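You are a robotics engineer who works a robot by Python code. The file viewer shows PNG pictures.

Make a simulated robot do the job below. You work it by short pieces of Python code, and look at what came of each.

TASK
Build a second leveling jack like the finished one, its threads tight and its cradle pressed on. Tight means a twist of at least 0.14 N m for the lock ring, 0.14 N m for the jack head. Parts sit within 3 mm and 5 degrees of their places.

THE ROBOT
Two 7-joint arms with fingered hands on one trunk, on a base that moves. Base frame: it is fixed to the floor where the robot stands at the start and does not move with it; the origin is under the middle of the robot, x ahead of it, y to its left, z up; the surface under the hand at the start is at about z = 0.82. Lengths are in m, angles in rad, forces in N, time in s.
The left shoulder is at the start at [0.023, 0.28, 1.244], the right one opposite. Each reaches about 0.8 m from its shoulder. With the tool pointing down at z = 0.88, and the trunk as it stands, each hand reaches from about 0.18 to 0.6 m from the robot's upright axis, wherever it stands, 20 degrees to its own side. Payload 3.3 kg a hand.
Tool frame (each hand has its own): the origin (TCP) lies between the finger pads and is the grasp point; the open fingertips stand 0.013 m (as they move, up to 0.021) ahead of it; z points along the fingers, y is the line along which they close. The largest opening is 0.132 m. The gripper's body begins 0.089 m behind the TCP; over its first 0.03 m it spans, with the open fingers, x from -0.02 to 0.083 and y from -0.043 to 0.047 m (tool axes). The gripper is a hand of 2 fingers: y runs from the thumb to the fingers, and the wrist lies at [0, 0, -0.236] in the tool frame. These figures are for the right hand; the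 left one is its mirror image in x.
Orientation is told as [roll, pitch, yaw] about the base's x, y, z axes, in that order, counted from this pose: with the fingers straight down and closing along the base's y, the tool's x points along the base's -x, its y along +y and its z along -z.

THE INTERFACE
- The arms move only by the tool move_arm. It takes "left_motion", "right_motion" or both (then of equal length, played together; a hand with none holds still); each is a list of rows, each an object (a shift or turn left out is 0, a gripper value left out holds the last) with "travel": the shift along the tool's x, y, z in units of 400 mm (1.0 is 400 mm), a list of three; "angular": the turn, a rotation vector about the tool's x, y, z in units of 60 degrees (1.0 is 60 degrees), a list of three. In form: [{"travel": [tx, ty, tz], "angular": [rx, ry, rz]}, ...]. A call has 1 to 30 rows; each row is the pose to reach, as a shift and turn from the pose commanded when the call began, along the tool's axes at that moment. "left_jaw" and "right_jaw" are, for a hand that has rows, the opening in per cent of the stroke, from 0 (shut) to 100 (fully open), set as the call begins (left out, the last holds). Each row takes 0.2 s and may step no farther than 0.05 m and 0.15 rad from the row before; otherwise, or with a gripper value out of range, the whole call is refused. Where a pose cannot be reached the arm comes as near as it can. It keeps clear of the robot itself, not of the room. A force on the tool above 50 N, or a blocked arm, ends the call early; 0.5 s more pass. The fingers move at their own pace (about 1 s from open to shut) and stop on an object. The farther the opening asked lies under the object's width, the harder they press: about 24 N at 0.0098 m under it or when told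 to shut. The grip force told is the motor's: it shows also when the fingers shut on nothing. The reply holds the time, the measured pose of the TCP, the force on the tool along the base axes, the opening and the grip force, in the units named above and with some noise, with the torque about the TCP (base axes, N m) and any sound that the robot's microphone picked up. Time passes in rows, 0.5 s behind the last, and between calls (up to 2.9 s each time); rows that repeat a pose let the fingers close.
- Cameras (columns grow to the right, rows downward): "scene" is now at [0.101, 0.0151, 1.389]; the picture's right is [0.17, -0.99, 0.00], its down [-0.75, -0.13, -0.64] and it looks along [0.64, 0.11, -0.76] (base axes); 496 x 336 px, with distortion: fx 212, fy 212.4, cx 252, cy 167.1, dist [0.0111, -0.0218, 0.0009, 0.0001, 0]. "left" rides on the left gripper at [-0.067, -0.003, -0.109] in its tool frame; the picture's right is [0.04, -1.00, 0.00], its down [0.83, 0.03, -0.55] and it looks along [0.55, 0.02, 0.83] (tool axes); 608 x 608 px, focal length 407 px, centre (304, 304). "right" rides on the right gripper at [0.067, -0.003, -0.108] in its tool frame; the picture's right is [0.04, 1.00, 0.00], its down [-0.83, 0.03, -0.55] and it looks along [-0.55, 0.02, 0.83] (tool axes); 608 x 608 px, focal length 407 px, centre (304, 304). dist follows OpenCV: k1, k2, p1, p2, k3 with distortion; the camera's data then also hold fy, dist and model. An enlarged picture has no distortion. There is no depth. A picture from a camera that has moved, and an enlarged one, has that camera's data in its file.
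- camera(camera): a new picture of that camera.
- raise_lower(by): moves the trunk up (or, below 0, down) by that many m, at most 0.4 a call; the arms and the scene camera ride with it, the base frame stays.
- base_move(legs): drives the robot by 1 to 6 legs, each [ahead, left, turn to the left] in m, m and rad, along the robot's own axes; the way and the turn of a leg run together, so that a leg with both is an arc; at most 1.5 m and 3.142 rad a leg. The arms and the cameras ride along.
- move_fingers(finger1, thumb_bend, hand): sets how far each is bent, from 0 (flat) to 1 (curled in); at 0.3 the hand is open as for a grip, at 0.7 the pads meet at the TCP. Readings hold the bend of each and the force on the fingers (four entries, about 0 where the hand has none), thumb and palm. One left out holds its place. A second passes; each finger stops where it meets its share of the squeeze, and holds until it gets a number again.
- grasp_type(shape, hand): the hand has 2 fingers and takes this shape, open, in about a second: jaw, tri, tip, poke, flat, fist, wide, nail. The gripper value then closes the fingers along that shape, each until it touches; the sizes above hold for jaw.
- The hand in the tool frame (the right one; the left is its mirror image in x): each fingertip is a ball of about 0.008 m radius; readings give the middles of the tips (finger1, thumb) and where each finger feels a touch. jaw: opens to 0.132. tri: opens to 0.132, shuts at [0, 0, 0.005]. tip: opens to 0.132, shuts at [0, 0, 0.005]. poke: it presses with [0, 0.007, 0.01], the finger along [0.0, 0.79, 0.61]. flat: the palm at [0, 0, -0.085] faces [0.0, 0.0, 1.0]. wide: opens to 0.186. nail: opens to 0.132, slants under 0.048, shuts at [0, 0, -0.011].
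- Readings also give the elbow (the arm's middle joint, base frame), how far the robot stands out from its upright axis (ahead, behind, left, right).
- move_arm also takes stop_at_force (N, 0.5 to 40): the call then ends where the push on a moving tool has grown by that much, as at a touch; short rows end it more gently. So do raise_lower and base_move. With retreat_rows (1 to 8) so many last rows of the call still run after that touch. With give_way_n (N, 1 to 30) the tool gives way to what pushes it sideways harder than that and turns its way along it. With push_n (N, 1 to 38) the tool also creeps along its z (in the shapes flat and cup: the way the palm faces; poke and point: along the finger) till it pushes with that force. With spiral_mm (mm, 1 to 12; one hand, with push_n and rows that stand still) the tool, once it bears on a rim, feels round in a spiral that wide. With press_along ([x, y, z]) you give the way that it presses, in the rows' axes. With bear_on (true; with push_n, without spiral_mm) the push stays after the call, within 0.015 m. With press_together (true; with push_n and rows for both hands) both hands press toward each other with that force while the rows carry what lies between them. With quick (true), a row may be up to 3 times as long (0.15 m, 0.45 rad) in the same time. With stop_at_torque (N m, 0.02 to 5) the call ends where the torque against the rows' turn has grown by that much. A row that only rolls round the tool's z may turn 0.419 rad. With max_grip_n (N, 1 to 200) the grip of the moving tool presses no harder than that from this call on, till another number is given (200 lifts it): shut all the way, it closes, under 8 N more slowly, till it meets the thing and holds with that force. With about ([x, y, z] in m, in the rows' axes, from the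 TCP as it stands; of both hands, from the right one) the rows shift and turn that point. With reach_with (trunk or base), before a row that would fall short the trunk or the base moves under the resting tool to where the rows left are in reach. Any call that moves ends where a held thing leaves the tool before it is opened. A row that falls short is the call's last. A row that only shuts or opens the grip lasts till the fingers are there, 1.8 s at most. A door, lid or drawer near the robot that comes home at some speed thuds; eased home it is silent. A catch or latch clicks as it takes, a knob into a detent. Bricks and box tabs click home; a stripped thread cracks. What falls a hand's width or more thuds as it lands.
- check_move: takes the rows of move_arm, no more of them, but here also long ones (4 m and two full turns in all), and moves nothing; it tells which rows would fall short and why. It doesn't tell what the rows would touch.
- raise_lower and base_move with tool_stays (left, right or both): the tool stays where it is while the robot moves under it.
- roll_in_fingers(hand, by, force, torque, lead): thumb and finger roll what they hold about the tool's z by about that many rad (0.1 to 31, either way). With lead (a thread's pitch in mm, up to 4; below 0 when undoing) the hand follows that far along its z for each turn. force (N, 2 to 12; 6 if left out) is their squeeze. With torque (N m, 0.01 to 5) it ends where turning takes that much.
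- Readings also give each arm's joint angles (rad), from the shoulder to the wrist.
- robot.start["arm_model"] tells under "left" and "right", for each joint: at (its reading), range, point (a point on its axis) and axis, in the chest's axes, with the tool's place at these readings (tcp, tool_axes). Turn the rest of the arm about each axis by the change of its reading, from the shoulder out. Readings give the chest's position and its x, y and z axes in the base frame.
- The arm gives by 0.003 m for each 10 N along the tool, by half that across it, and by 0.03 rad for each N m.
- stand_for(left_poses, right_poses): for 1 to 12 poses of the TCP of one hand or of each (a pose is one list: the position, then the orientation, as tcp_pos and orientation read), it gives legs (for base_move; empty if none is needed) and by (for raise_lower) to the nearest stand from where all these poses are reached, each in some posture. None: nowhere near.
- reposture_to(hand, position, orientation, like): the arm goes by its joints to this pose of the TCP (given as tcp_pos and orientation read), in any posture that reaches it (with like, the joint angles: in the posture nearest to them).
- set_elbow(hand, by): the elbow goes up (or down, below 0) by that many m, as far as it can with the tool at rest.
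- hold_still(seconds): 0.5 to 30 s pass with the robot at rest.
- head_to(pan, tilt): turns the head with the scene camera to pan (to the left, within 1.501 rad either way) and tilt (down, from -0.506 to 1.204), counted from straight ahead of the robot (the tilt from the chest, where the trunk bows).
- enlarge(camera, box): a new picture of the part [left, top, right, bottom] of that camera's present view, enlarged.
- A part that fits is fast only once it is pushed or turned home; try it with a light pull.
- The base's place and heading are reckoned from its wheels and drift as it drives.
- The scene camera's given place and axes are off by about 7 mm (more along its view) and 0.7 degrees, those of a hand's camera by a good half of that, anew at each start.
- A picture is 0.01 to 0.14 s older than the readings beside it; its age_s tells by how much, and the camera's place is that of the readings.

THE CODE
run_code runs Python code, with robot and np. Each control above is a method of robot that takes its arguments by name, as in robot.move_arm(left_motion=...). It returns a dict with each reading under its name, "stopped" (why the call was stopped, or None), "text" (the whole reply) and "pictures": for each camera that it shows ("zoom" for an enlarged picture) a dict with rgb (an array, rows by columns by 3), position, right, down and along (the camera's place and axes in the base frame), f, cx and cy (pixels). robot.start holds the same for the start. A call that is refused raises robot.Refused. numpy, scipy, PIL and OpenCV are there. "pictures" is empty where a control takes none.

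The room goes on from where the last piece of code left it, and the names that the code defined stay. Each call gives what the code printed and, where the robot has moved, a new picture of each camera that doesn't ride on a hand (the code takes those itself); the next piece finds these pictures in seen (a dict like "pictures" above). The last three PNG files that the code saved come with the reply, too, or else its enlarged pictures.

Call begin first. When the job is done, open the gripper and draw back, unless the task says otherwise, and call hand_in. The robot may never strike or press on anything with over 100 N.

Request:
begin()

```text
The code runs in /workdir/runs/start0.
clock: 0.0
left_tcp_pos: [0.3291, 0.2439, 1.1456]
left_orientation: [-0.002, 0.003, 0.001]
left_contact_force: [-0.1, 0.6, 0.8]
left_moment: [-0.04, 0.01, 0.01]
left_gripper_width: 0.1318
left_gripper_force: 0.0
left_shape: jaw
left_bend: [0.3, 0.3]
left_finger forces: [0.0, 0.0, 0.0, 0.1, 0.0, 0.0]
left_fingertips: [[0.0001, 0.0738, 0.0049], [0.0001, -0.0751, 0.0052]]
left_joint angles: [2.445, 0.572, -1.885, 1.984, -1.459, 0.717, -1.805]
left_elbow: [0.1995, 0.4123, 1.4344]
right_tcp_pos: [0.3982, -0.0963, 1.1287]
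right_orientation: [-0.002, 0.002, 0.002]
right_contact_force: [1.1, 0.6, 0.1]
right_moment: [-0.01, 0.03, -0.02]
right_gripper_width: 0.1319
right_gripper_force: 0.1
right_shape: jaw
right_bend: [0.3, 0.3]
right_finger forces: [0.0, 0.0, 0.0, 0.1, 0.1, 0.0]
right_fingertips: [[0.0004, 0.0745, 0.0052], [-0.0003, -0.0738, 0.0057]]
right_joint angles: [2.274, 0.021, -1.902, 1.368, -1.428, 0.733, 1.283]
right_elbow: [0.2532, -0.256, 1.4227]
trunk travel left (down, up): [-0.525, 0.236]
robot x, y, heading: [0.0024, 0.0026, 0.003]
stands out: [0.445, 0.28, 0.483, 0.339]
chest position: [0.0081, 0.0013, 1.2436]
chest axes: [[0.9998, 0.0, -0.0182], [0.0, 1.0, -0.0009], [0.0182, 0.0009, 0.9998]]
head pan, tilt: [0.168, 0.866]
at 0 s; pictures: scene
```

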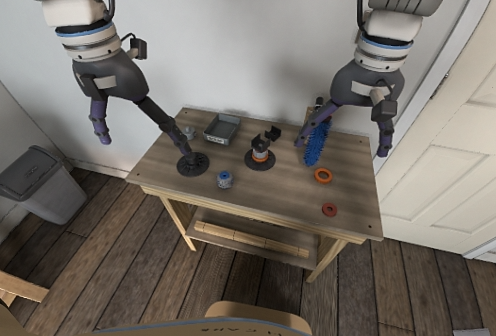

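```python
from PIL import Image
import json
def save(p,name):
    Image.fromarray(p['rgb']).save(name)
print(robot.start.keys())
r=robot.enlarge(camera='scene',box=[160,100,360,235]); save(r['pictures']['zoom'],'z.png')
print({k:v for k,v in r['pictures']['zoom'].items() if k!='rgb'})
for c in ['left','right']:
    r=robot.camera(camera=c); save(r['pictures'][c],c+'.png'); print({k:v for k,v in r['pictures'][c].items() if k!='rgb'})
print(robot.start['arm_model'])
```

```text
dict_keys(['stopped', 'text', 'clock', 'left_tcp_pos', 'left_orientation', 'left_contact_force', 'left_moment', 'left_gripper_width', 'left_gripper_force', 'left_shape', 'left_bend', 'left_finger forces', 'left_fingertips', 'left_joint angles', 'left_elbow', 'right_tcp_pos', 'right_orientation', 'right_contact_force', 'right_moment', 'right_gripper_width', 'right_gripper_force', 'right_shape', 'right_bend', 'right_finger forces', 'right_fingertips', 'right_joint angles', 'right_elbow', 'trunk travel left (down, up)', 'robot x, y, heading', 'stands out', 'chest position', 'chest axes', 'head pan, tilt', 'pictures', 'arm_model'])
{'position': array([0.101 , 0.0151, 1.389 ]), 'right': array([ 1.672e-01, -9.859e-01,  3.000e-04]), 'down': array([-0.7537, -0.128 , -0.6447]), 'along': array([ 0.6356,  0.1076, -0.7645]), 'f': 520.3, 'cx': 228.3, 'cy': 164.4, 'age_s': 0.036}
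{'position': array([0.3974, 0.2414, 1.253 ]), 'right': array([-0.0405, -0.9992,  0.0014]), 'down': array([-0.8319,  0.0345,  0.5539]), 'along': array([-0.5534,  0.0213, -0.8326]), 'f': 407.0, 'cx': 304.0, 'cy': 304.0, 'age_s': 0.027}
{'position': array([ 0.3328, -0.0975,  1.2385]), 'right': array([-4.070e-02,  9.992e-01, -8.000e-04]), 'down': array([0.8327, 0.0343, 0.5526]), 'along': array([ 0.5521,  0.0219, -0.8335]), 'f': 407.0, 'cx': 304.0, 'cy': 304.0, 'age_s': 0.019}
{'left': {'at': [2.44556, 0.57247, -1.88461, 1.98392, -1.45997, 0.71768, -1.80502], 'range': [[-1.15192, 2.96706], [-0.40143, 2.56563], [-2.56563, 2.56563], [0.03491, 2.51327], [-1.46608, 1.46608], [-2.00713, 2.00713], [-3.00197, 3.00197]], 'point': [[0.0155, 0.213, 0.0011], [0.0155, 0.2791, 0.0012], [0.0624, 0.3264, 0.0577], [0.1879, 0.414, 0.1953], [0.2683, 0.2309, 0.1989], [0.3147, 0.2418, 0.1466], [0.3158, 0.2418, 0.0916]], 'axis': [[0.0, -1.0, -0.0009], [-0.7696, -0.0006, 0.6385], [-0.5367, -0.5411, -0.6474], [0.6253, 0.2601, -0.7358], [-0.719, -0.1745, -0.6727], [-0.2324, 0.9726, -0.004], [-0.0207, -0.0009, 0.9998]], 'slides': [False, False, False, False, False, False, False], 'tcp': [0.3195, 0.242, -0.0897], 'tool_axes': [[-0.9998, -0.0004, -0.0207], [-0.0004, 1.0, 0.0009], [0.0207, 0.0009, -0.9998]]}, 'right': {'at': [2.27486, 0.02059, -1.90206, 1.36816, -1.42803, 0.73304, 1.28282], 'range': [[-1.15192, 2.96706], [-0.40143, 2.56563], [-2.56563, 2.56563], [0.03491, 2.51327], [-1.46608, 1.46608], [-2.00713, 2.00713], [-3.00197, 3.00197]], 'point': [[0.0155, -0.2153, 0.0007], [0.0155, -0.2813, 0.0007], [0.0819, -0.2832, 0.0574], [0.2432, -0.2607, 0.1833], [0.3371, -0.0841, 0.1832], [0.3836, -0.0976, 0.1316], [0.3847, -0.0976, 0.0766]], 'axis': [[0.0, -1.0, -0.0009], [0.6501, 0.0007, -0.7599], [0.7597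, -0.0212, 0.6499], [-0.6096, 0.3244, 0.7232], [0.6987, -0.211, 0.6836], [0.2839, 0.9588, 0.0058], [0.0206, 0.0, -0.9998]], 'slides': [False, False, False, False, False, False, False], 'tcp': [0.3884, -0.0976, -0.1047], 'tool_axes': [[-0.9998, 0.0, -0.0206], [0.0, 1.0, 0.0], [0.0206, 0.0, -0.9998]]}}
at 0 s; pictures: z.png, left.png, right.png
```

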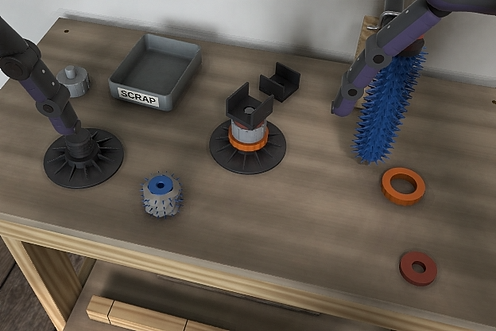

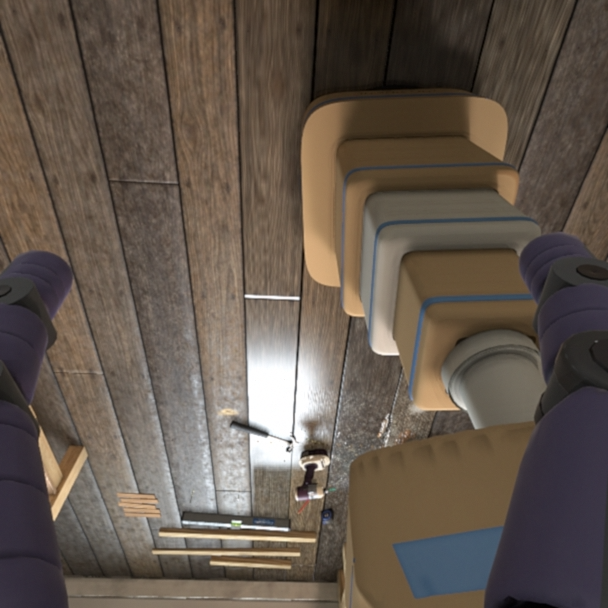

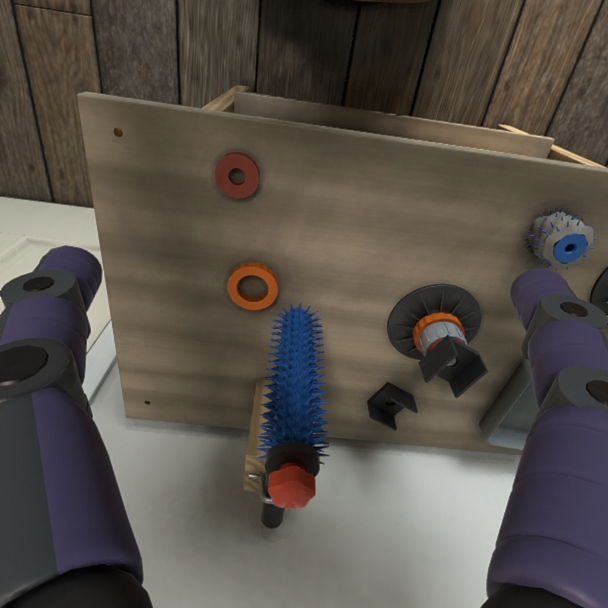

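```python
def zoom(cam,box,name):
    r=robot.enlarge(camera=cam,box=box); p=r['pictures']['zoom']; save(p,name); return p
z1=zoom('scene',[170,110,250,195],'z1.png')
z2=zoom('scene',[230,115,300,180],'z2.png')
z3=zoom('right',[350,260,510,440],'z3.png')
```

```text
at 0 s; pictures: z1.png, z2.png, z3.png
```

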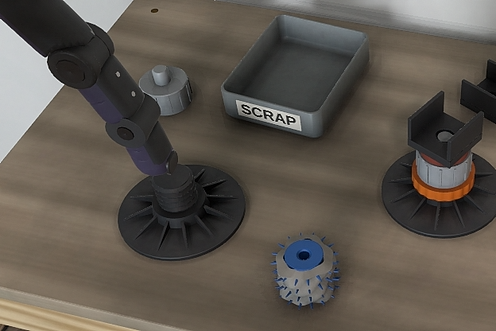

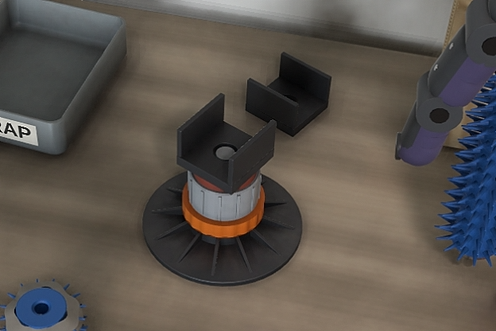

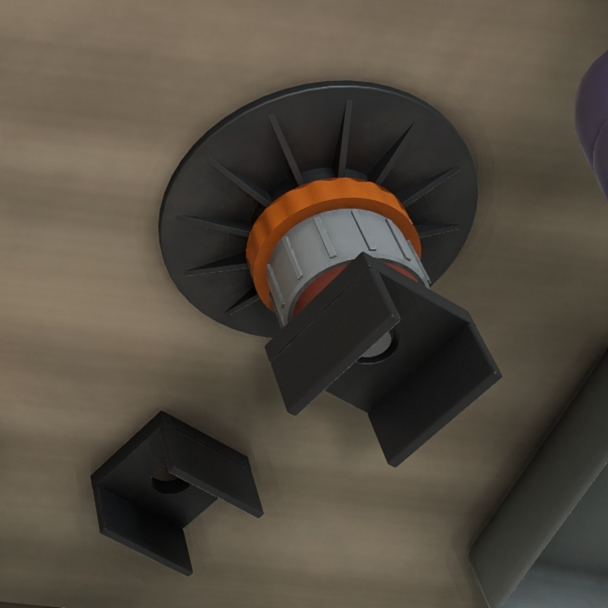

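```python
z1=zoom('right',[500,180,608,288],'z1.png')
z2=zoom('right',[170,140,350,320],'z2.png')
z3=zoom('right',[180,300,420,540],'z3.png')
```

```text
at 0 s; pictures: z1.png, z2.png, z3.png
```

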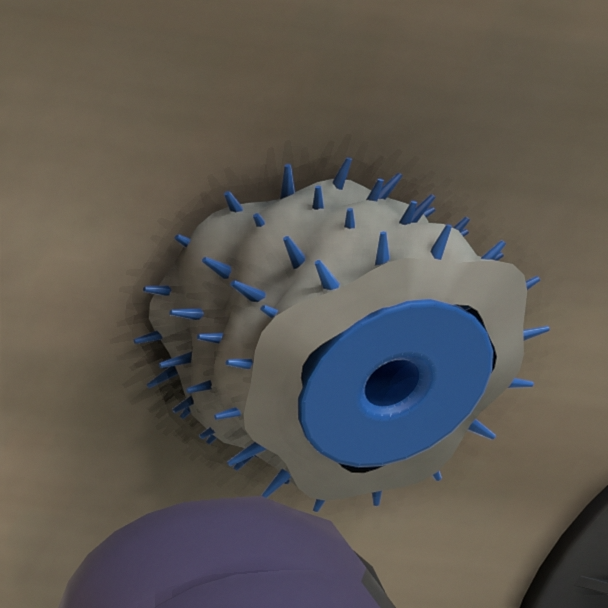

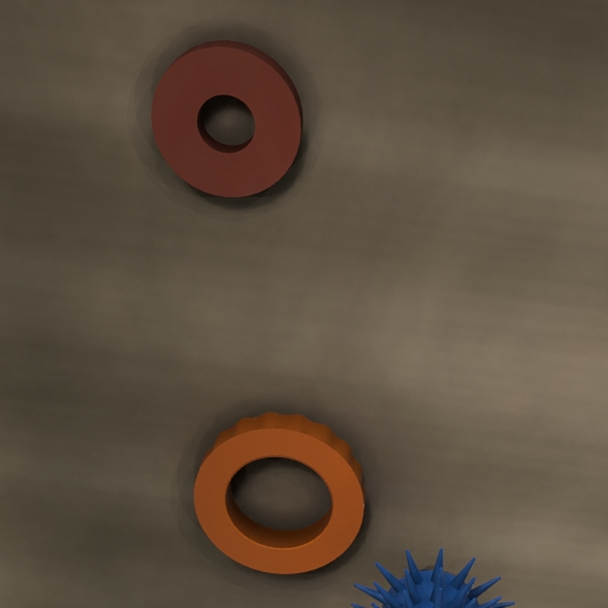

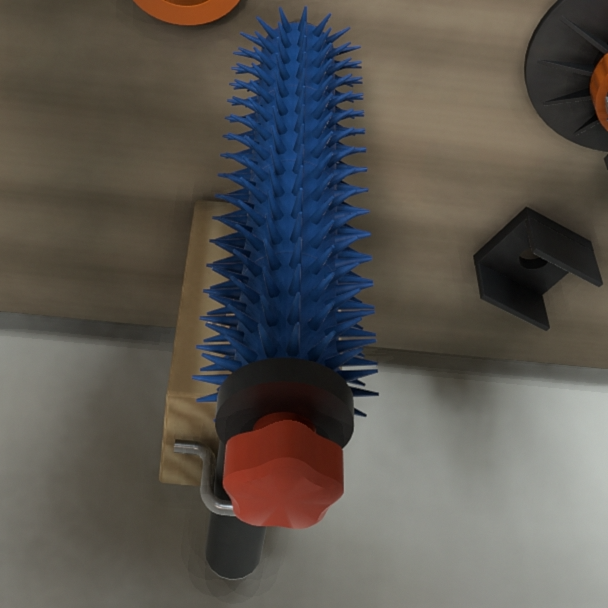

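```python
import cv2
from scipy.spatial.transform import Rotation as Rot
R0=np.diag([-1.,1,-1])
def Rof(o): return Rot.from_euler('xyz',o).as_matrix()@R0
def oof(R): return Rot.from_matrix(R@R0.T).as_euler('xyz')
def ray(p,u,v):
    if 'dist' in p and p['dist'] is not None:
        K=np.array([[p['f'],0,p['cx']],[0,p.get('fy',p['f']),p['cy']],[0,0,1]])
        x,y=cv2.undistortPoints(np.array([[[u,v]]],float),K,np.array(p['dist'],float))[0,0]
    else:
        x=(u-p['cx'])/p['f']; y=(v-p['cy'])/p['f']
    d=np.array(p['along'])+x*np.array(p['right'])+y*np.array(p['down'])
    return np.array(p['position']),d/np.linalg.norm(d)
def onz(p,u,v,z):
    o,d=ray(p,u,v); return o+d*(z-o[2])/d[2]
def tri(obs):
    A=np.zeros((3,3));b=np.zeros(3); rs=[]
    for p,u,v in obs:
        o,d=ray(p,u,v); M=np.eye(3)-np.outer(d,d); A+=M; b+=M@o; rs.append((o,M))
    X=np.linalg.solve(A,b)
    return X,[round(float(np.linalg.norm(M@(X-o))),4) for o,M in rs]
def proj(p,X):
    X=np.atleast_2d(X)-np.array(p['position'])
    z=X@np.array(p['along']); 
    return np.stack([p['cx']+p['f']*(X@np.array(p['right']))/z,p['cy']+p['f']*(X@np.array(p['down']))/z],1)
np.set_printoptions(precision=4,suppress=True)
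S=robot.enlarge(camera='scene',box=[160,100,360,235])['pictures']['zoom']
Rr=robot.camera(camera='right')['pictures']['right']
print('washer',tri([(S,418,267),(Rr,237,176)]))
print('ring',tri([(S,403,183),(Rr,252,288)]))
print('spiky',tri([(S,160,185),(Rr,570,247)]))
print('peg fin',tri([(S,249,110),(Rr,449,350)]))
for n,(u,v) in dict(base=(83,160),head=(72,85),cradle=(279,88),fin=(247,146),rollerend=(370,160)).items(): print(n,onz(S,u,v,0.82))
sc=robot.camera(camera='scene')['pictures']['scene']
for n,(u,v) in dict(c1=(126,180),c2=(383,238),c3=(371,138),c4=(183,107)).items(): print(n,onz(sc,u,v,0.82))
```

```text
washer (array([ 0.4594, -0.1645,  0.8069]), [0.0014, 0.0014])
ring (array([ 0.601 , -0.1542,  0.7987]), [0.0022, 0.0022])
spiky (array([0.4954, 0.1728, 0.8639]), [0.0058, 0.0058])
peg fin (array([0.616 , 0.0737, 0.8919]), [0.0006, 0.0006])
base [0.5472 0.3029 0.82  ]
head [0.6992 0.3766 0.82  ]
cradle [0.7488 0.0409 0.82  ]
fin [0.6137 0.0739 0.82  ]
rollerend [ 0.6164 -0.1047  0.82  ]
c1 [0.4486 0.5003 0.82  ]
c2 [ 0.3845 -0.3009  0.82  ]
c3 [ 0.802  -0.3449  0.82  ]
c4 [0.8774 0.469  0.82  ]
at 0 s; pictures: 011_zoom.png
```

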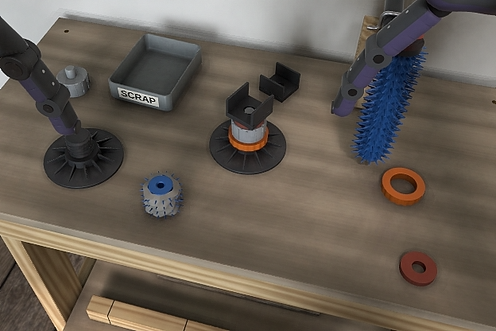

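```python
last=robot.hold_still(seconds=0.5)
def upd(r):
    global last
    last=r; return r
def pose(h): return np.array(last[h+'_tcp_pos']),Rof(last[h+'_orientation'])
def brief(r,hs=('left','right')):
    print('t',r['clock'],'stopped:',r['stopped'])
    for h in hs:
        print(' ',h,'p',r[h+'_tcp_pos'],'o',r[h+'_orientation'],'F',r[h+'_contact_force'],'M',r[h+'_moment'],'w',r[h+'_gripper_width'],'g',r[h+'_gripper_force'])
def extra(r):
    keys=[k for k in r.keys()]
    for l in r['text'].split('\n'):
        if l.split(':')[0] not in robot.start.keys(): print('   >',l)
def rows_to(h,p=None,R=None,step=0.035,astep=0.12,n=None,hold=0):
    p0,Rc=pose(h)
    p=p0 if p is None else np.array(p,float); R=Rc if R is None else R
    d=Rc.T@(p-p0); w=Rot.from_matrix(Rc.T@R).as_rotvec()
    if n is None: n=max(1,int(np.ceil(np.linalg.norm(d)/step)),int(np.ceil(np.linalg.norm(w)/astep)))
    rows=[{'travel':(d*k/n/0.4).tolist(),'angular':(w*k/n/(np.pi/3)).tolist()} for k in range(1,n+1)]
    return rows+[rows[-1]]*hold
def goto(h,p=None,R=None,jaw=None,step=0.035,astep=0.12,hold=0,**kw):
    p0,Rc=pose(h)
    p=p0 if p is None else np.array(p,float); R=Rc if R is None else R
    for it in range(6):
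        rows=rows_to(h,p,R,step,astep,hold=hold)
        a={h+'_motion':rows[:30]}
        if jaw is not None: a[h+'_jaw']=jaw
        r=upd(robot.move_arm(**a,**kw))
        if r['stopped'] or len(rows)<=30: break
    return r
def chk(h,p=None,R=None):
    r=robot.check_move(**{h+'_motion':rows_to(h,p,R,step=0.05,astep=0.15)[:30]}); print(r['text']); return r
def D(yaw=0,pitch=0,roll=0): return Rof([roll,pitch,yaw])
def cam(c,name=None):
    p=robot.camera(camera=c)['pictures'][c]
    if name: save(p,name)
    return p
chk('left',None,D(1.5)); chk('left',None,D(-1.5))
print(last['text'])
```

```text
every row is in reach
left fingertips at the last pose, as now bent (base frame): [[0.254, 0.248, 1.141], [0.403, 0.238, 1.142]]
left hand would fall short: row 11 (row 11: joint 3, 7 at its end (1 is at the shoulder); short by 0.001 m and 0.122 rad; another posture of the arm reaches the last pose; with reach_with the robot looks for a place from which the rows are in reach)
left fingertips at the last pose, as now bent (base frame): [[0.402, 0.248, 1.142], [0.253, 0.238, 1.141]]
clock: 0.5
left_tcp_pos: [0.3287, 0.2436, 1.1452]
left_orientation: [-0.002, 0.003, 0.001]
left_contact_force: [0.3, -1.2, -0.5]
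left_mean force: [-0.26, -0.12, -0.51]
left_moment: [0.0, -0.03, -0.01]
left_gripper_width: 0.1318
left_gripper_force: 0.0
left_shape: jaw
left_bend: [0.3, 0.3]
left_finger forces: [0.1, 0.0, 0.0, 0.1, 0.0, 0.0]
left_fingertips: [[0.0001, 0.0738, 0.0049], [0.0001, -0.0751, 0.0052]]
left_joint angles: [2.443, 0.572, -1.883, 1.986, -1.459, 0.717, -1.803]
left_elbow: [0.1989, 0.4174, 1.4381]
right_tcp_pos: [0.398, -0.0965, 1.1287]
right_orientation: [-0.003, 0.002, 0.002]
right_contact_force: [0.2, -0.3, -0.4]
right_mean force: [-0.18, 0.07, -0.14]
right_moment: [-0.01, -0.03, 0.01]
right_gripper_width: 0.1319
right_gripper_force: 0.0
right_shape: jaw
right_bend: [0.3, 0.3]
right_finger forces: [0.0, 0.0, 0.0, 0.0, 0.0, 0.0]
right_fingertips: [[0.0004, 0.0745, 0.0052], [-0.0003, -0.0738, 0.0057]]
right_joint angles: [2.276, 0.019, -1.902, 1.367, -1.429, 0.735, 1.281]
right_elbow: [0.2532, -0.256, 1.4227]
trunk travel left (down, up): [-0.525, 0.236]
robot x, y, heading: [0.0024, 0.0026, 0.003]
stands out: [0.445, 0.28, 0.483, 0.339]
chest position: [0.0081, 0.0013, 1.2436]
chest axes: [[0.9998, 0.0, -0.0182], [0.0, 1.0, -0.0009], [0.0182, 0.0009, 0.9998]]
head pan, tilt: [0.168, 0.866]
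at 1 s; pictures: scene
```

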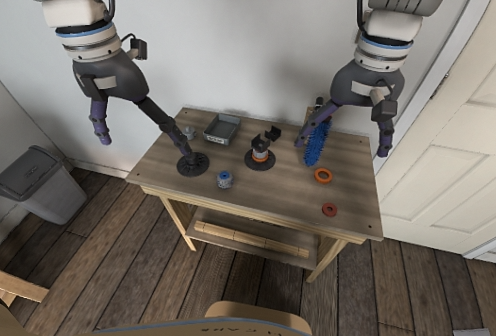

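```python
r=goto('left',None,D(1.57)); 
r=goto('left',[0.40,0.33,1.08],D(np.pi-0.001)); brief(r); print(r['left_joint angles'])
L1=cam('left','left.png')
```

```text
t 7.9 stopped: None
  left p [0.4005, 0.3304, 1.0796] o [-0.007, -0.001, -3.138] F [-0.4, -1.0, -0.3] M [-0.02, -0.01, 0.04] w 0.1318 g 0.0
  right p [0.3983, -0.0964, 1.1287] o [-0.003, 0.002, 0.002] F [-0.1, 0.1, 0.3] M [0.01, -0.02, 0.0] w 0.1319 g 0.1
[2.344, 0.635, -2.22, 1.724, -1.34, 0.552, 0.958]
at 8 s; pictures: scene, left.png
```

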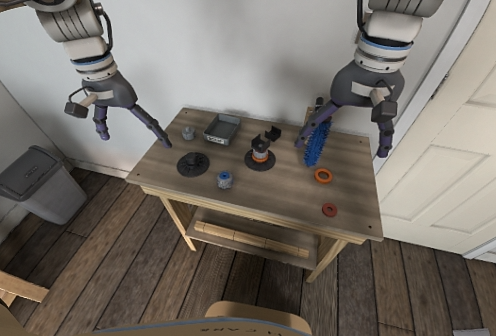

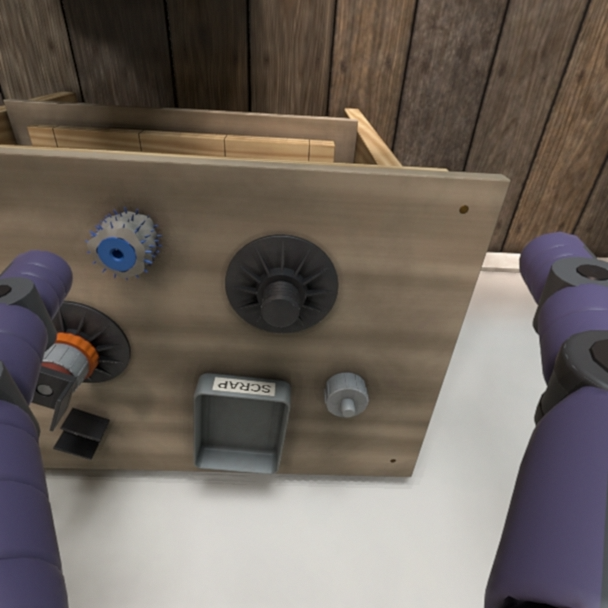

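```python
zb=zoom('left',[217,220,347,350],'z1.png')
zh=zoom('left',[295,345,399,449],'z2.png')
zs=zoom('scene',[170,120,290,200],'z3.png')
```

```text
at 8 s; pictures: z1.png, z2.png, z3.png
```

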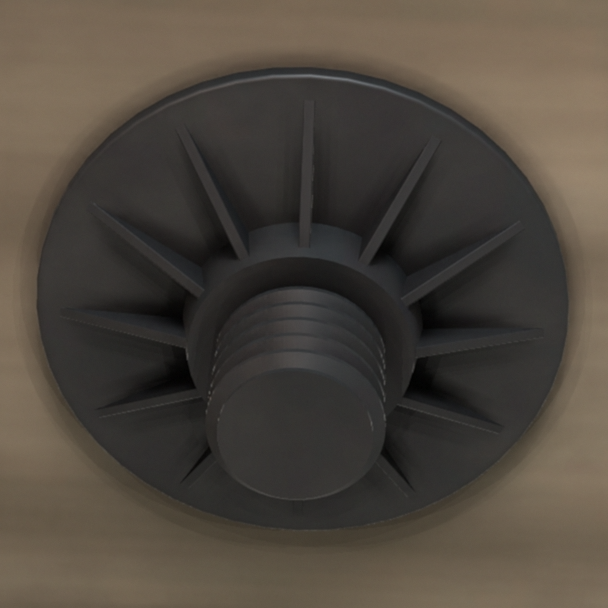

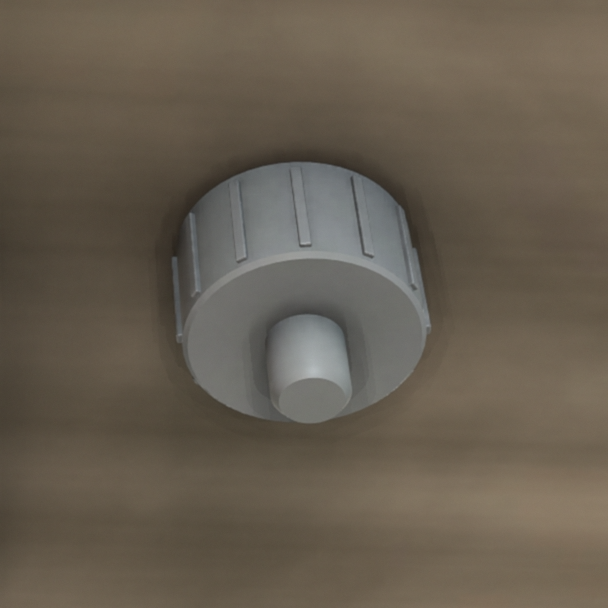

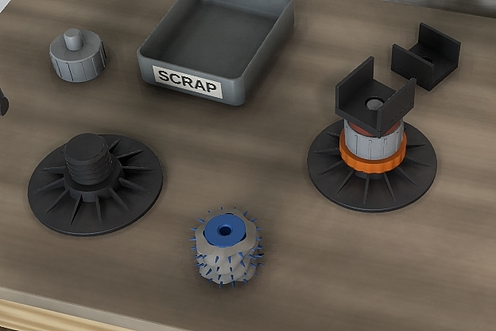

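```python
sc=cam('scene')
print('plate front',[onz(sc,255,303,z) for z in (0.0,0.1,0.2,0.3)])
r=goto('left',[0.44,0.16,1.03],D(np.pi-0.001)); brief(r,['left'])
L2=cam('left','left.png')
```

```text
plate front [array([0.2866, 0.0293, 0.    ]), array([0.2733, 0.0283, 0.1   ]), array([0.26  , 0.0273, 0.2   ]), array([0.2466, 0.0264, 0.3   ])]
t 10.2 stopped: None
  left p [0.4411, 0.1595, 1.0322] o [0.007, -0.003, 3.131] F [0.4, -0.5, 1.0] M [-0.01, 0.0, -0.01] w 0.1318 g 0.1
at 10 s; pictures: scene, left.png
```

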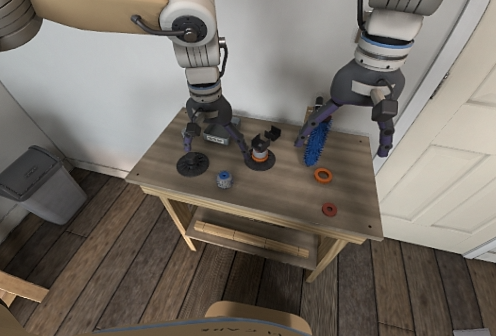

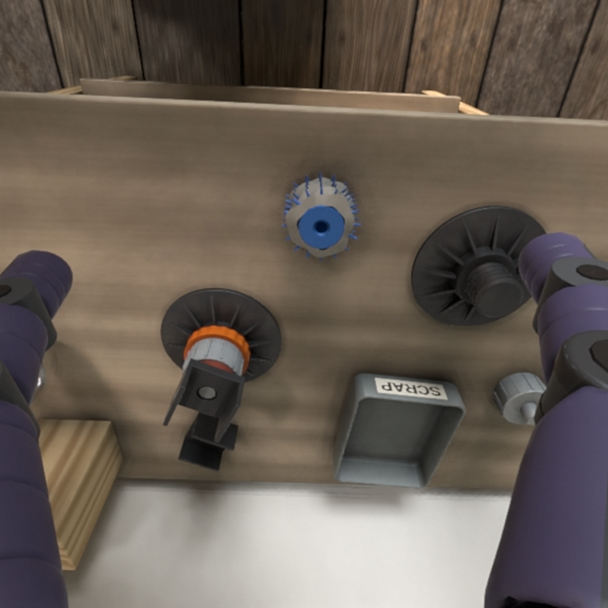

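```python
zb2=zoom('left',[410,195,550,335],'z1.png')
zf2=zoom('left',[140,280,300,440],'z2.png')
zh2=zoom('left',[320,340,560,500],'z3.png')
```

```text
at 10 s; pictures: z1.png, z2.png, z3.png
```

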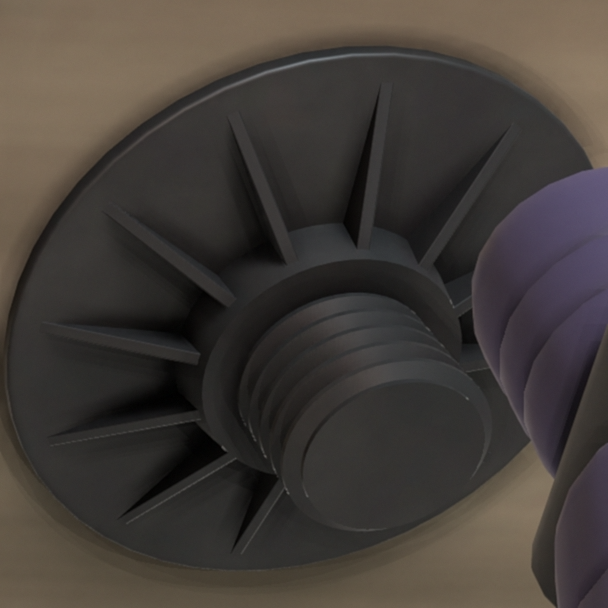

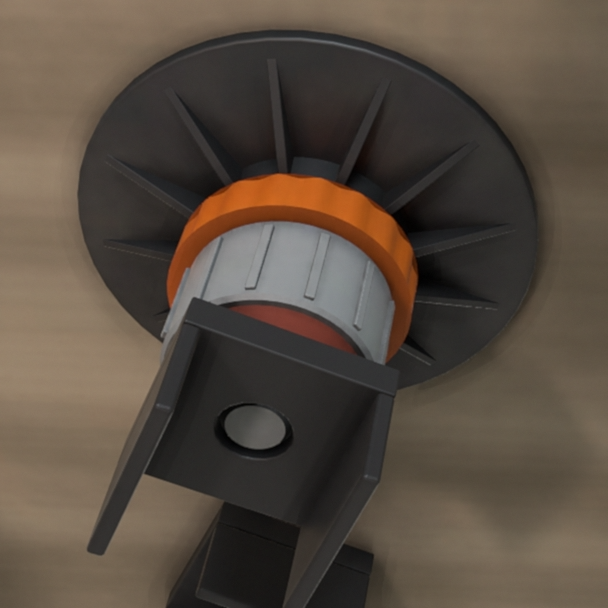

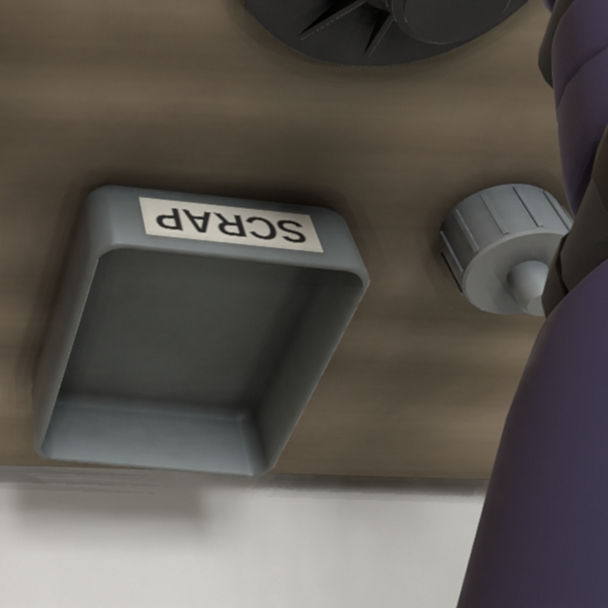

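```python
print('post top',tri([(zb,294,433),(zb2,394,456)]))
print('rib end',tri([(zb,309,99),(zb2,387,84)]))
print('rib end2',tri([(zb,180,123),(zb2,233,113)]))
print('rib end3',tri([(zb,92,204),(zb2,107,207)]))
print('rib in',tri([(zb,305,245),(zb2,363,246)]))
print('rib in2',tri([(zb,243,257),(zb2,292,261)]))
print('spiky',tri([(L1,118,254),(L2,321,227)]), tri([(L1,118,254),(L2,321,227),(Rr,570,247)]))
print('finpeg',tri([(L1,45,390),(zf2,255,426)]),tri([(Rr,449,350),(zf2,255,426)]))
print('scrap S',tri([(L1,275,382.5),(zh2,309,215)]))
```

```text
post top (array([0.5501, 0.3033, 0.8771]), [0.0002, 0.0002])
rib end (array([0.4982, 0.3081, 0.8332]), [0.0001, 0.0001])
rib end2 (array([0.5026, 0.2813, 0.833 ]), [0.0, 0.0])
rib end3 (array([0.5206, 0.2609, 0.8327]), [0.0001, 0.0001])
rib in (array([0.526 , 0.3058, 0.8432]), [0.0004, 0.0004])
rib in2 (array([0.5279, 0.2928, 0.8441]), [0.0003, 0.0003])
spiky (array([0.4868, 0.1674, 0.871 ]), [0.0004, 0.0004]) (array([0.489 , 0.1679, 0.8743]), [0.003, 0.0037, 0.0066])
finpeg (array([0.6153, 0.0693, 0.9011]), [0.0008, 0.0008]) (array([0.6109, 0.07  , 0.9019]), [0.0018, 0.0018])
scrap S (array([0.6777, 0.2868, 0.838 ]), [0.0, 0.0])
at 10 s; pictures: none, as the robot has not moved
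```

```python
print('shelf corner L',tri([(L1,357,121),(L2,460,98)]))
print('shelf corner R',tri([(L1,4,101),(L2,81,80)]))
print('leg foot',tri([(L1,352,109),(L2,430,92)]))
print('table corner',onz(L1,509,178,0.826),onz(L1,412,477,0.826),onz(Rr,78,93,0.826),onz(Rr,125,417,0.826))
print('block',tri([(L2,111,422),(Rr,262,381)]), onz(L2,111,422,0.826),onz(L2,122,457,0.826))
res=robot.stand_for(left_poses=[[0.70,0.375,0.84,0,0,3.14],[0.55,0.303,0.86,0,0,3.14]],right_poses=[[0.75,0.04,0.84,0,0,0],[0.55,0.303,0.86,0,0,0]])
print(res['text'])
r=goto('right',[0.36,-0.22,1.10],D(0)); brief(r,['right'])
R2=cam('right','right.png')
```

```text
shelf corner L (array([0.4832, 0.4378, 0.3089]), [0.0003, 0.0003])
shelf corner R (array([ 0.4201, -0.2419,  0.3196]), [0.0003, 0.0003])
leg foot (array([0.504 , 0.4591, 0.015 ]), [0.0007, 0.0007])
table corner [0.4487 0.5127 0.826 ] [0.8918 0.4746 0.826 ] [ 0.3855 -0.3004  0.826 ] [ 0.819  -0.3451  0.826 ]
block (array([ 0.8331, -0.1489,  0.7333]), [0.004, 0.004]) [ 0.7329 -0.0789  0.826 ] [ 0.7968 -0.0852  0.826 ]
legs: [[0.225, 0.3, 0.0]]
by: -0.2
t 12.0 stopped: None
  right p [0.3568, -0.2202, 1.1026] o [0.002, -0.001, 0.0] F [0.0, 0.0, 0.0] M [-0.02, 0.0, 0.0] w 0.1319 g 0.1
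at 12 s; pictures: scene, right.png
```

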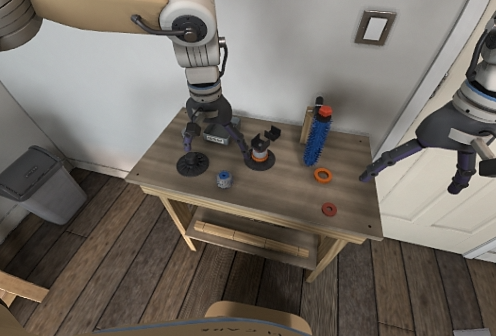

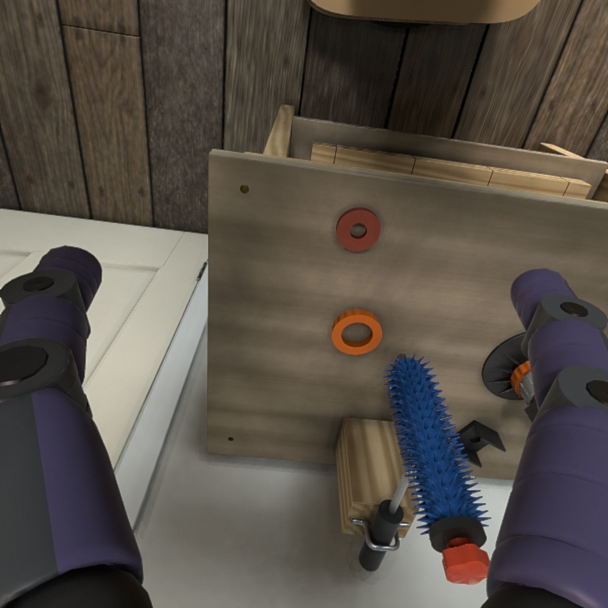

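```python
sc=seen['scene']
print('knob',tri([(Rr,291,490),(R2,466,568),(sc,326,109)]))
print('bottom',tri([(Rr,297,325),(R2,408,375),(sc,310,160)]))
print('handle',tri([(Rr,272,520),(R2,369,563)]))
print('ring',tri([(Rr,252,288),(R2,357,334)]),'washer',tri([(Rr,237,176),(R2,358,230)]))
print('hole',tri([(Rr,118.5,132),(R2,244.5,189)]),tri([(Rr,147,403),(R2,231,439)]))
print('robot front',onz(R2,420,22,0.1),onz(R2,420,22,0.2),tri([(R2,420,22),(sc,255,303)]))
zoom('scene',[280,85,360,185],'z1.png');
```

```text
knob (array([ 0.5916, -0.0962,  1.0748]), [0.0023, 0.0041, 0.0062])
bottom (array([ 0.5982, -0.0948,  0.8755]), [0.0026, 0.0045, 0.0071])
handle (array([ 0.84  , -0.1174,  0.9651]), [0.0012, 0.0012])
ring (array([ 0.5816, -0.1483,  0.833 ]), [0.0, 0.0]) washer (array([ 0.4552, -0.1607,  0.8235]), [0.0001, 0.0001])
hole (array([ 0.4203, -0.276 ,  0.8141]), [0.0005, 0.0005]) (array([ 0.7923, -0.3094,  0.8222]), [0.0004, 0.0004])
robot front [0.2585 0.0354 0.1   ] [0.2614 0.0122 0.2   ] (array([0.263 , 0.0253, 0.1534]), [0.0037, 0.0037])
at 12 s; pictures: z1.png
```

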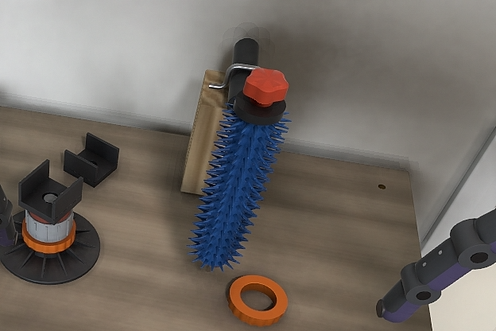

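```python
r=goto('left',[0.42,0.33,1.05],D(np.pi-0.001))
NOM={}
views={'left':[],'right':[]}
def snap(h,store=True,n=3):
    ps=[];Rs=[]
    robot.hold_still(seconds=0.5)
    out=[]
    for i in range(n):
        r=upd(robot.camera(camera=h)) if False else robot.camera(camera=h)
        out.append(r)
    return out
o=snap('right')
for r in o:
    print({k:v for k,v in r.items() if k not in('pictures','text')}); p=r['pictures']['right']; print(p['position'],p['right'],p['along'])
```

```text
{'stopped': None, 'taken': ''}
[ 0.2903 -0.2217  1.2102] [-0.0401  0.9992 -0.0008] [ 0.5533  0.0215 -0.8328]
{'stopped': None, 'taken': ''}
[ 0.2903 -0.2217  1.2102] [-0.0401  0.9992 -0.0008] [ 0.5533  0.0215 -0.8328]
{'stopped': None, 'taken': ''}
[ 0.2903 -0.2217  1.2102] [-0.0401  0.9992 -0.0008] [ 0.5533  0.0215 -0.8328]
at 14 s; pictures: scene
```

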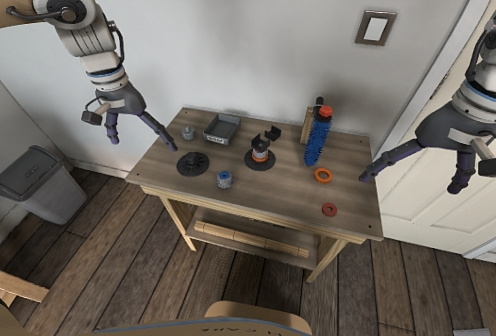

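```python
def view(h,store=True):
    r=upd(robot.hold_still(seconds=0.6))
    p=cam(h); p['tcp']=np.array(r[h+'_tcp_pos']); p['R']=Rof(r[h+'_orientation'])
    if store: views[h].append(p)
    return p
def montage(ps,name,cols=3,s=400):
    ims=[cv2.resize(p['rgb'],(s,s),interpolation=cv2.INTER_AREA) for p in ps]
    while len(ims)%cols: ims.append(np.zeros_like(ims[0]))
    Image.fromarray(np.vstack([np.hstack(ims[i:i+cols]) for i in range(0,len(ims),cols)])).save(name)
plan=[([0.36,-0.22,1.10],D(0)),([0.42,-0.20,0.95],D(0)),([0.42,-0.26,0.97],D(0.7)),([0.44,-0.27,0.96],D(1.35)),
      ([0.42,-0.2,0.96],D(0.3,0.25)),([0.40,-0.12,0.97],D(-0.6)),([0.42,-0.08,0.95],D(-1.2)),([0.38,-0.16,0.93],D(0,-0.3)),([0.38,-0.1,1.0],D(0.2,-0.1,0.2))]
for p,R in plan:
    r=goto('right',p,R); 
    v=view('right'); print(r['stopped'],v['tcp'],oof(v['R']),last['right_joint angles'])
montage(views['right'],'m.png')
```

```text
None [ 0.36   -0.2199  1.1012] [ 0.002 -0.001  0.   ] [2.398, 0.459, -2.059, 1.929, -1.236, 0.634, 1.398]
None [ 0.4194 -0.2009  0.9484] [-0.003 -0.003 -0.   ] [1.986, 0.307, -2.196, 1.66, -1.044, 0.333, 1.321]
None [ 0.4207 -0.2591  0.9711] [ 0.006 -0.001  0.697] [2.035, 0.483, -2.185, 1.693, -1.126, 0.346, 0.466]
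None [ 0.4387 -0.2714  0.9595] [0.001 0.001 1.351] [2.002, 0.459, -2.218, 1.578, -1.112, 0.367, -0.267]
None [ 0.4217 -0.1989  0.9595] [-0.004  0.251  0.304] [1.887, 0.072, -2.224, 1.145, -1.328, 0.689, 0.667]
None [ 0.3985 -0.1224  0.9711] [ 0.004 -0.001 -0.602] [1.932, 0.154, -1.972, 1.618, -1.204, 0.321, 2.058]
None [ 0.42   -0.0785  0.9494] [-0.004 -0.002 -1.203] [1.81, -0.016, -1.916, 1.311, -1.292, 0.302, 2.532]
None [ 0.3796 -0.1598  0.9299] [ 0.006 -0.303 -0.001] [1.932, 0.264, -2.114, 2.108, -1.077, -0.229, 1.777]
None [ 0.382 -0.099  1.   ] [ 0.199 -0.097  0.201] [2.014, 0.332, -1.951, 1.88, -1.0, 0.262, 1.379]
at 35 s; pictures: scene, m.png
```

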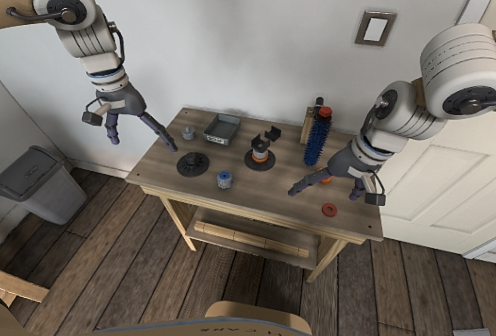

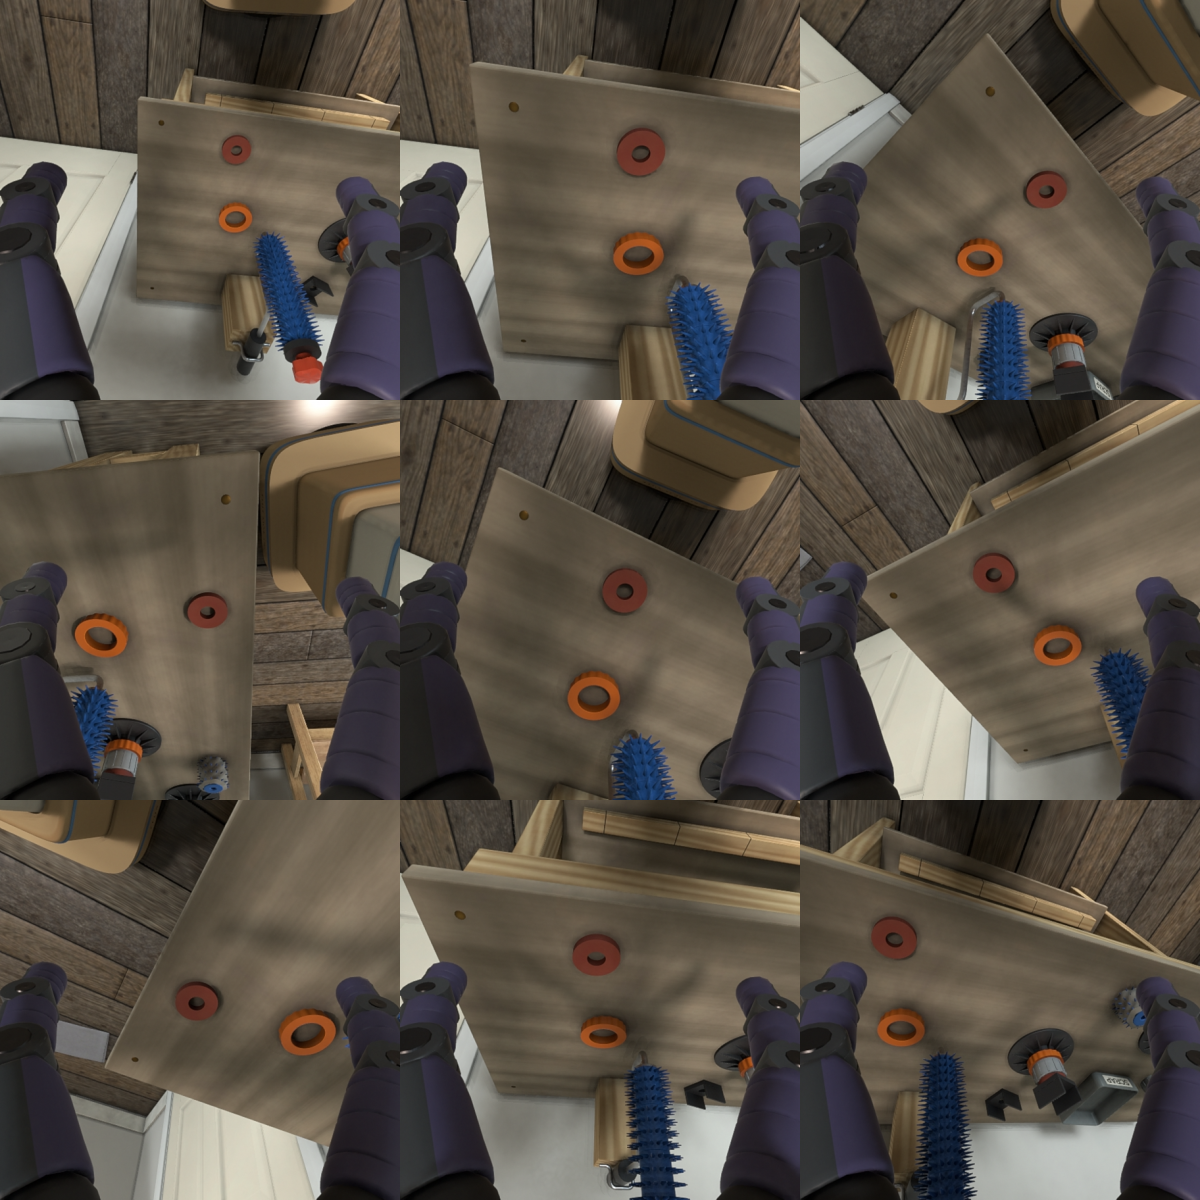

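```python
from scipy.optimize import least_squares
from scipy import ndimage as ndi
CAL={'left':np.zeros(6),'right':np.zeros(6)}
def camRt(p,c=None):
    Rc=np.stack([p['right'],p['down'],p['along']],1); U,_,Vt=np.linalg.svd(Rc); Rc=U@Vt
    t=np.array(p['position'],float)
    if c is None: return Rc,t
    return Rc@Rot.from_rotvec(c[3:6]).as_matrix(), t+Rc@c[:3]
def fix(p,h):
    q=dict(p); Rc,t=camRt(p,CAL[h]); q['position']=t; q['right'],q['down'],q['along']=Rc.T; return q
PIXOFF=0.5  # array index -> picture coordinate
def rays(p,uv,c=None):
    Rc,t=camRt(p,c); uv=np.asarray(uv,float)
    d=np.c_[(uv[:,0]+PIXOFF-p['cx'])/p['f'],(uv[:,1]+PIXOFF-p['cy'])/p['f'],np.ones(len(uv))]@Rc.T
    return t,d/np.linalg.norm(d,axis=1,keepdims=True)
def cyl_res(t,d,cx,cy,r,z0,z1):
    a=t[:2]-[cx,cy]; dh=d[:,:2]
    s=-(dh@a)/(dh**2).sum(1)
    sa=(z0-t[2])/d[:,2]; sb=(z1-t[2])/d[:,2]
    s=np.clip(s,np.minimum(sa,sb),np.maximum(sa,sb))
    return np.linalg.norm(a+dh*s[:,None],axis=1)-r
def redness(rgb):
    f=rgb.astype(float); return (f[...,0]-f[...,1])/(f.sum(2)+20)
def contour_near(p,X,thr=0.11,field=redness):
    f=cv2.GaussianBlur(field(p['rgb']),(0,0),0.7)
    up=4; F=cv2.resize(f,None,fx=up,fy=up,interpolation=cv2.INTER_CUBIC)
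    cs,_=cv2.findContours((F>thr).astype(np.uint8),cv2.RETR_EXTERNAL,cv2.CHAIN_APPROX_NONE)
    u=proj(p,X)[0]; best=None
    for c in cs:
        c=(c[:,0,:]+0.5)/up-0.5
        if len(c)<150: continue
        dd=np.linalg.norm(c.mean(0)-u)
        if best is None or dd<best[0]: best=(dd,c)
    if best is None or best[0]>25: return None
    c=best[1]; return c[np.linspace(0,len(c)-1,60).astype(int)]
sift=cv2.SIFT_create(contrastThreshold=0.015)
def handmask(p):
    f=p['rgb'].astype(float); m=np.full(f.shape[:2],255,np.uint8); m[220:,:150]=0; m[220:,480:]=0; return m
def matches(vs):
    K=[sift.detectAndCompute(cv2.cvtColor(p['rgb'],cv2.COLOR_RGB2GRAY),handmask(p)) for p in vs]; out=[]
    bf=cv2.BFMatcher()
    for i in range(len(vs)):
        for j in range(i+1,len(vs)):
            ms=[m for m,n in bf.knnMatch(K[i][1],K[j][1],k=2) if m.distance<0.7*n.distance]
            if len(ms)<3: continue
            a=np.array([K[i][0][m.queryIdx].pt for m in ms]); b=np.array([K[j][0][m.trainIdx].pt for m in ms])
            e=epi(vs[i],vs[j],a,b,None); ok=np.abs(e)<12
            if ok.sum(): out.append((i,j,a[ok],b[ok]))
    return out
def epi(p,q,a,b,c):
    t1,d1=rays(p,a,c); t2,d2=rays(q,b,c); bl=t2-t1
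    n1=np.cross(bl,d1); n2=np.cross(bl,d2)
    e=(n1*d2).sum(1)
    return 407*e/np.sqrt((n1**2).sum(1)+(n2**2).sum(1))
V=views['right']; M=matches(V); print(sum(len(m[2]) for m in M))
CW=[contour_near(p,[0.455,-0.161,0.825]) for p in V]; CR=[contour_near(p,[0.582,-0.148,0.83],0.13) for p in V]
def fun(x,sep=False):
    c=x[:6]; zt=x[6]; r1=[];r2=[]
    for p,cw,cr in zip(V,CW,CR):
        for cc,q in ((cw,x[7:11]),(cr,x[11:15])):
            if cc is None: continue
            t,d=rays(p,cc,c); r1.append(cyl_res(t,d,q[0],q[1],q[2],zt,zt+q[3])/0.0004)
    for i,j,a,b in M: r2.append(epi(V[i],V[j],a,b,c)/0.5)
    r1=np.concatenate(r1); r2=np.concatenate(r2)
    return (r1,r2) if sep else np.r_[r1,r2]
x0=np.r_[np.zeros(6),0.82,0.455,-0.161,0.021,0.006,0.582,-0.148,0.026,0.011]
s=least_squares(fun,x0,loss='soft_l1',x_scale=0.001); print(s.x); r1,r2=fun(s.x,True); print(np.median(abs(r1)),np.median(abs(r2)),[np.median(abs(a)) for a in fun(x0,True)])
print(np.sqrt(np.diag(np.linalg.inv(s.jac.T@s.jac)))*1000)
CAL['right']=s.x[:6]; xr=s.x
```

```text
2240
[-0.0008 -0.0023  0.0044  0.004  -0.0028 -0.0072  0.8177  0.4517 -0.1634
  0.0223  0.0074  0.5794 -0.1503  0.0294  0.012 ]
1.088900793259095 0.6764126818459171 [np.float64(7.535896929231566), np.float64(1.4357334014020706)]
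[0.085  0.1802 0.1467 0.3082 0.2102 0.248  0.2181 0.0557 0.0549 0.046
 0.1777 0.0931 0.0587 0.0554 0.1306]
at 35 s; pictures: none, as the robot has not moved
```

```python
def circ(c,r,z,n=90):
    a=np.linspace(0,2*np.pi,n); return np.c_[c[0]+r*np.cos(a),c[1]+r*np.sin(a),np.full(n,z)]
def overlay(p,h,curves,center=None,half=50,size=400,gain=1.0):
    q=fix(p,h) if h else p
    if center is None: u=np.array([q['rgb'].shape[1]/2,q['rgb'].shape[0]/2]); half=q['rgb'].shape[0]/2
    else: u=proj(q,center)[0]
    k=size/(2*half)
    A=np.array([[k,0,(-u[0]+half+0.5)*k-0.5],[0,k,(-u[1]+half+0.5)*k-0.5]])
    im=cv2.warpAffine(np.clip(q['rgb']*float(gain),0,255).astype(np.uint8),A,(size,size),flags=cv2.INTER_CUBIC)
    for c in curves:
        uv=((proj(q,c)-u+half)*k-0.5)
        for a in uv: 
            if np.all(np.abs(a)<5000): cv2.circle(im,(int(round(a[0]*16)),int(round(a[1]*16))),12,(0,255,0),-1,cv2.LINE_AA,4)
    return {'rgb':im}
x=xr
ims=[]
for p in V[:6]:
    ims.append(overlay(p,'right',[circ(x[7:9],x[9],x[6]+x[10]),circ(x[7:9],x[9],x[6])],[x[7],x[8],0.822]))
    ims.append(overlay(p,'right',[circ(x[11:13],x[13],x[6]+x[14]),circ(x[11:13],x[13],x[6])],[x[11],x[12],0.822]))
montage(ims,'m.png',4,320)
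for p,cw,cr in zip(V,CW,CR):
    o=[]
    for cc,q in ((cw,x[7:11]),(cr,x[11:15])):
        t,d=rays(p,cc,x[:6]); s_=least_squares(lambda y:cyl_res(t,d,y[0],y[1],y[2],x[6],x[6]+q[3])*1000,q[:3],loss='soft_l1',f_scale=0.3); o.append((s_.x-q[:3])*1000)
    print(np.round(o,2).tolist())
```

```text
[[-0.04, 1.38, 0.07], [0.18, 1.27, 0.21]]
[[0.52, -0.14, 0.04], [1.06, -0.16, 0.1]]
[[-0.33, -0.48, 0.06], [0.49, -0.45, 0.2]]
[[-0.42, -1.01, -0.11], [-0.44, -1.21, -0.12]]
[[-0.28, 0.87, 0.06], [-0.24, 1.11, 0.0]]
[[-0.13, 0.34, -0.13], [-0.58, 0.03, -0.09]]
[[-0.53, -0.18, 0.01], [-0.3, -0.16, -0.03]]
[[0.7, -0.33, -0.09], [0.26, -0.27, -0.02]]
[[0.12, -0.1, -0.02], [-0.24, -0.16, -0.05]]
at 35 s; pictures: m.png
```

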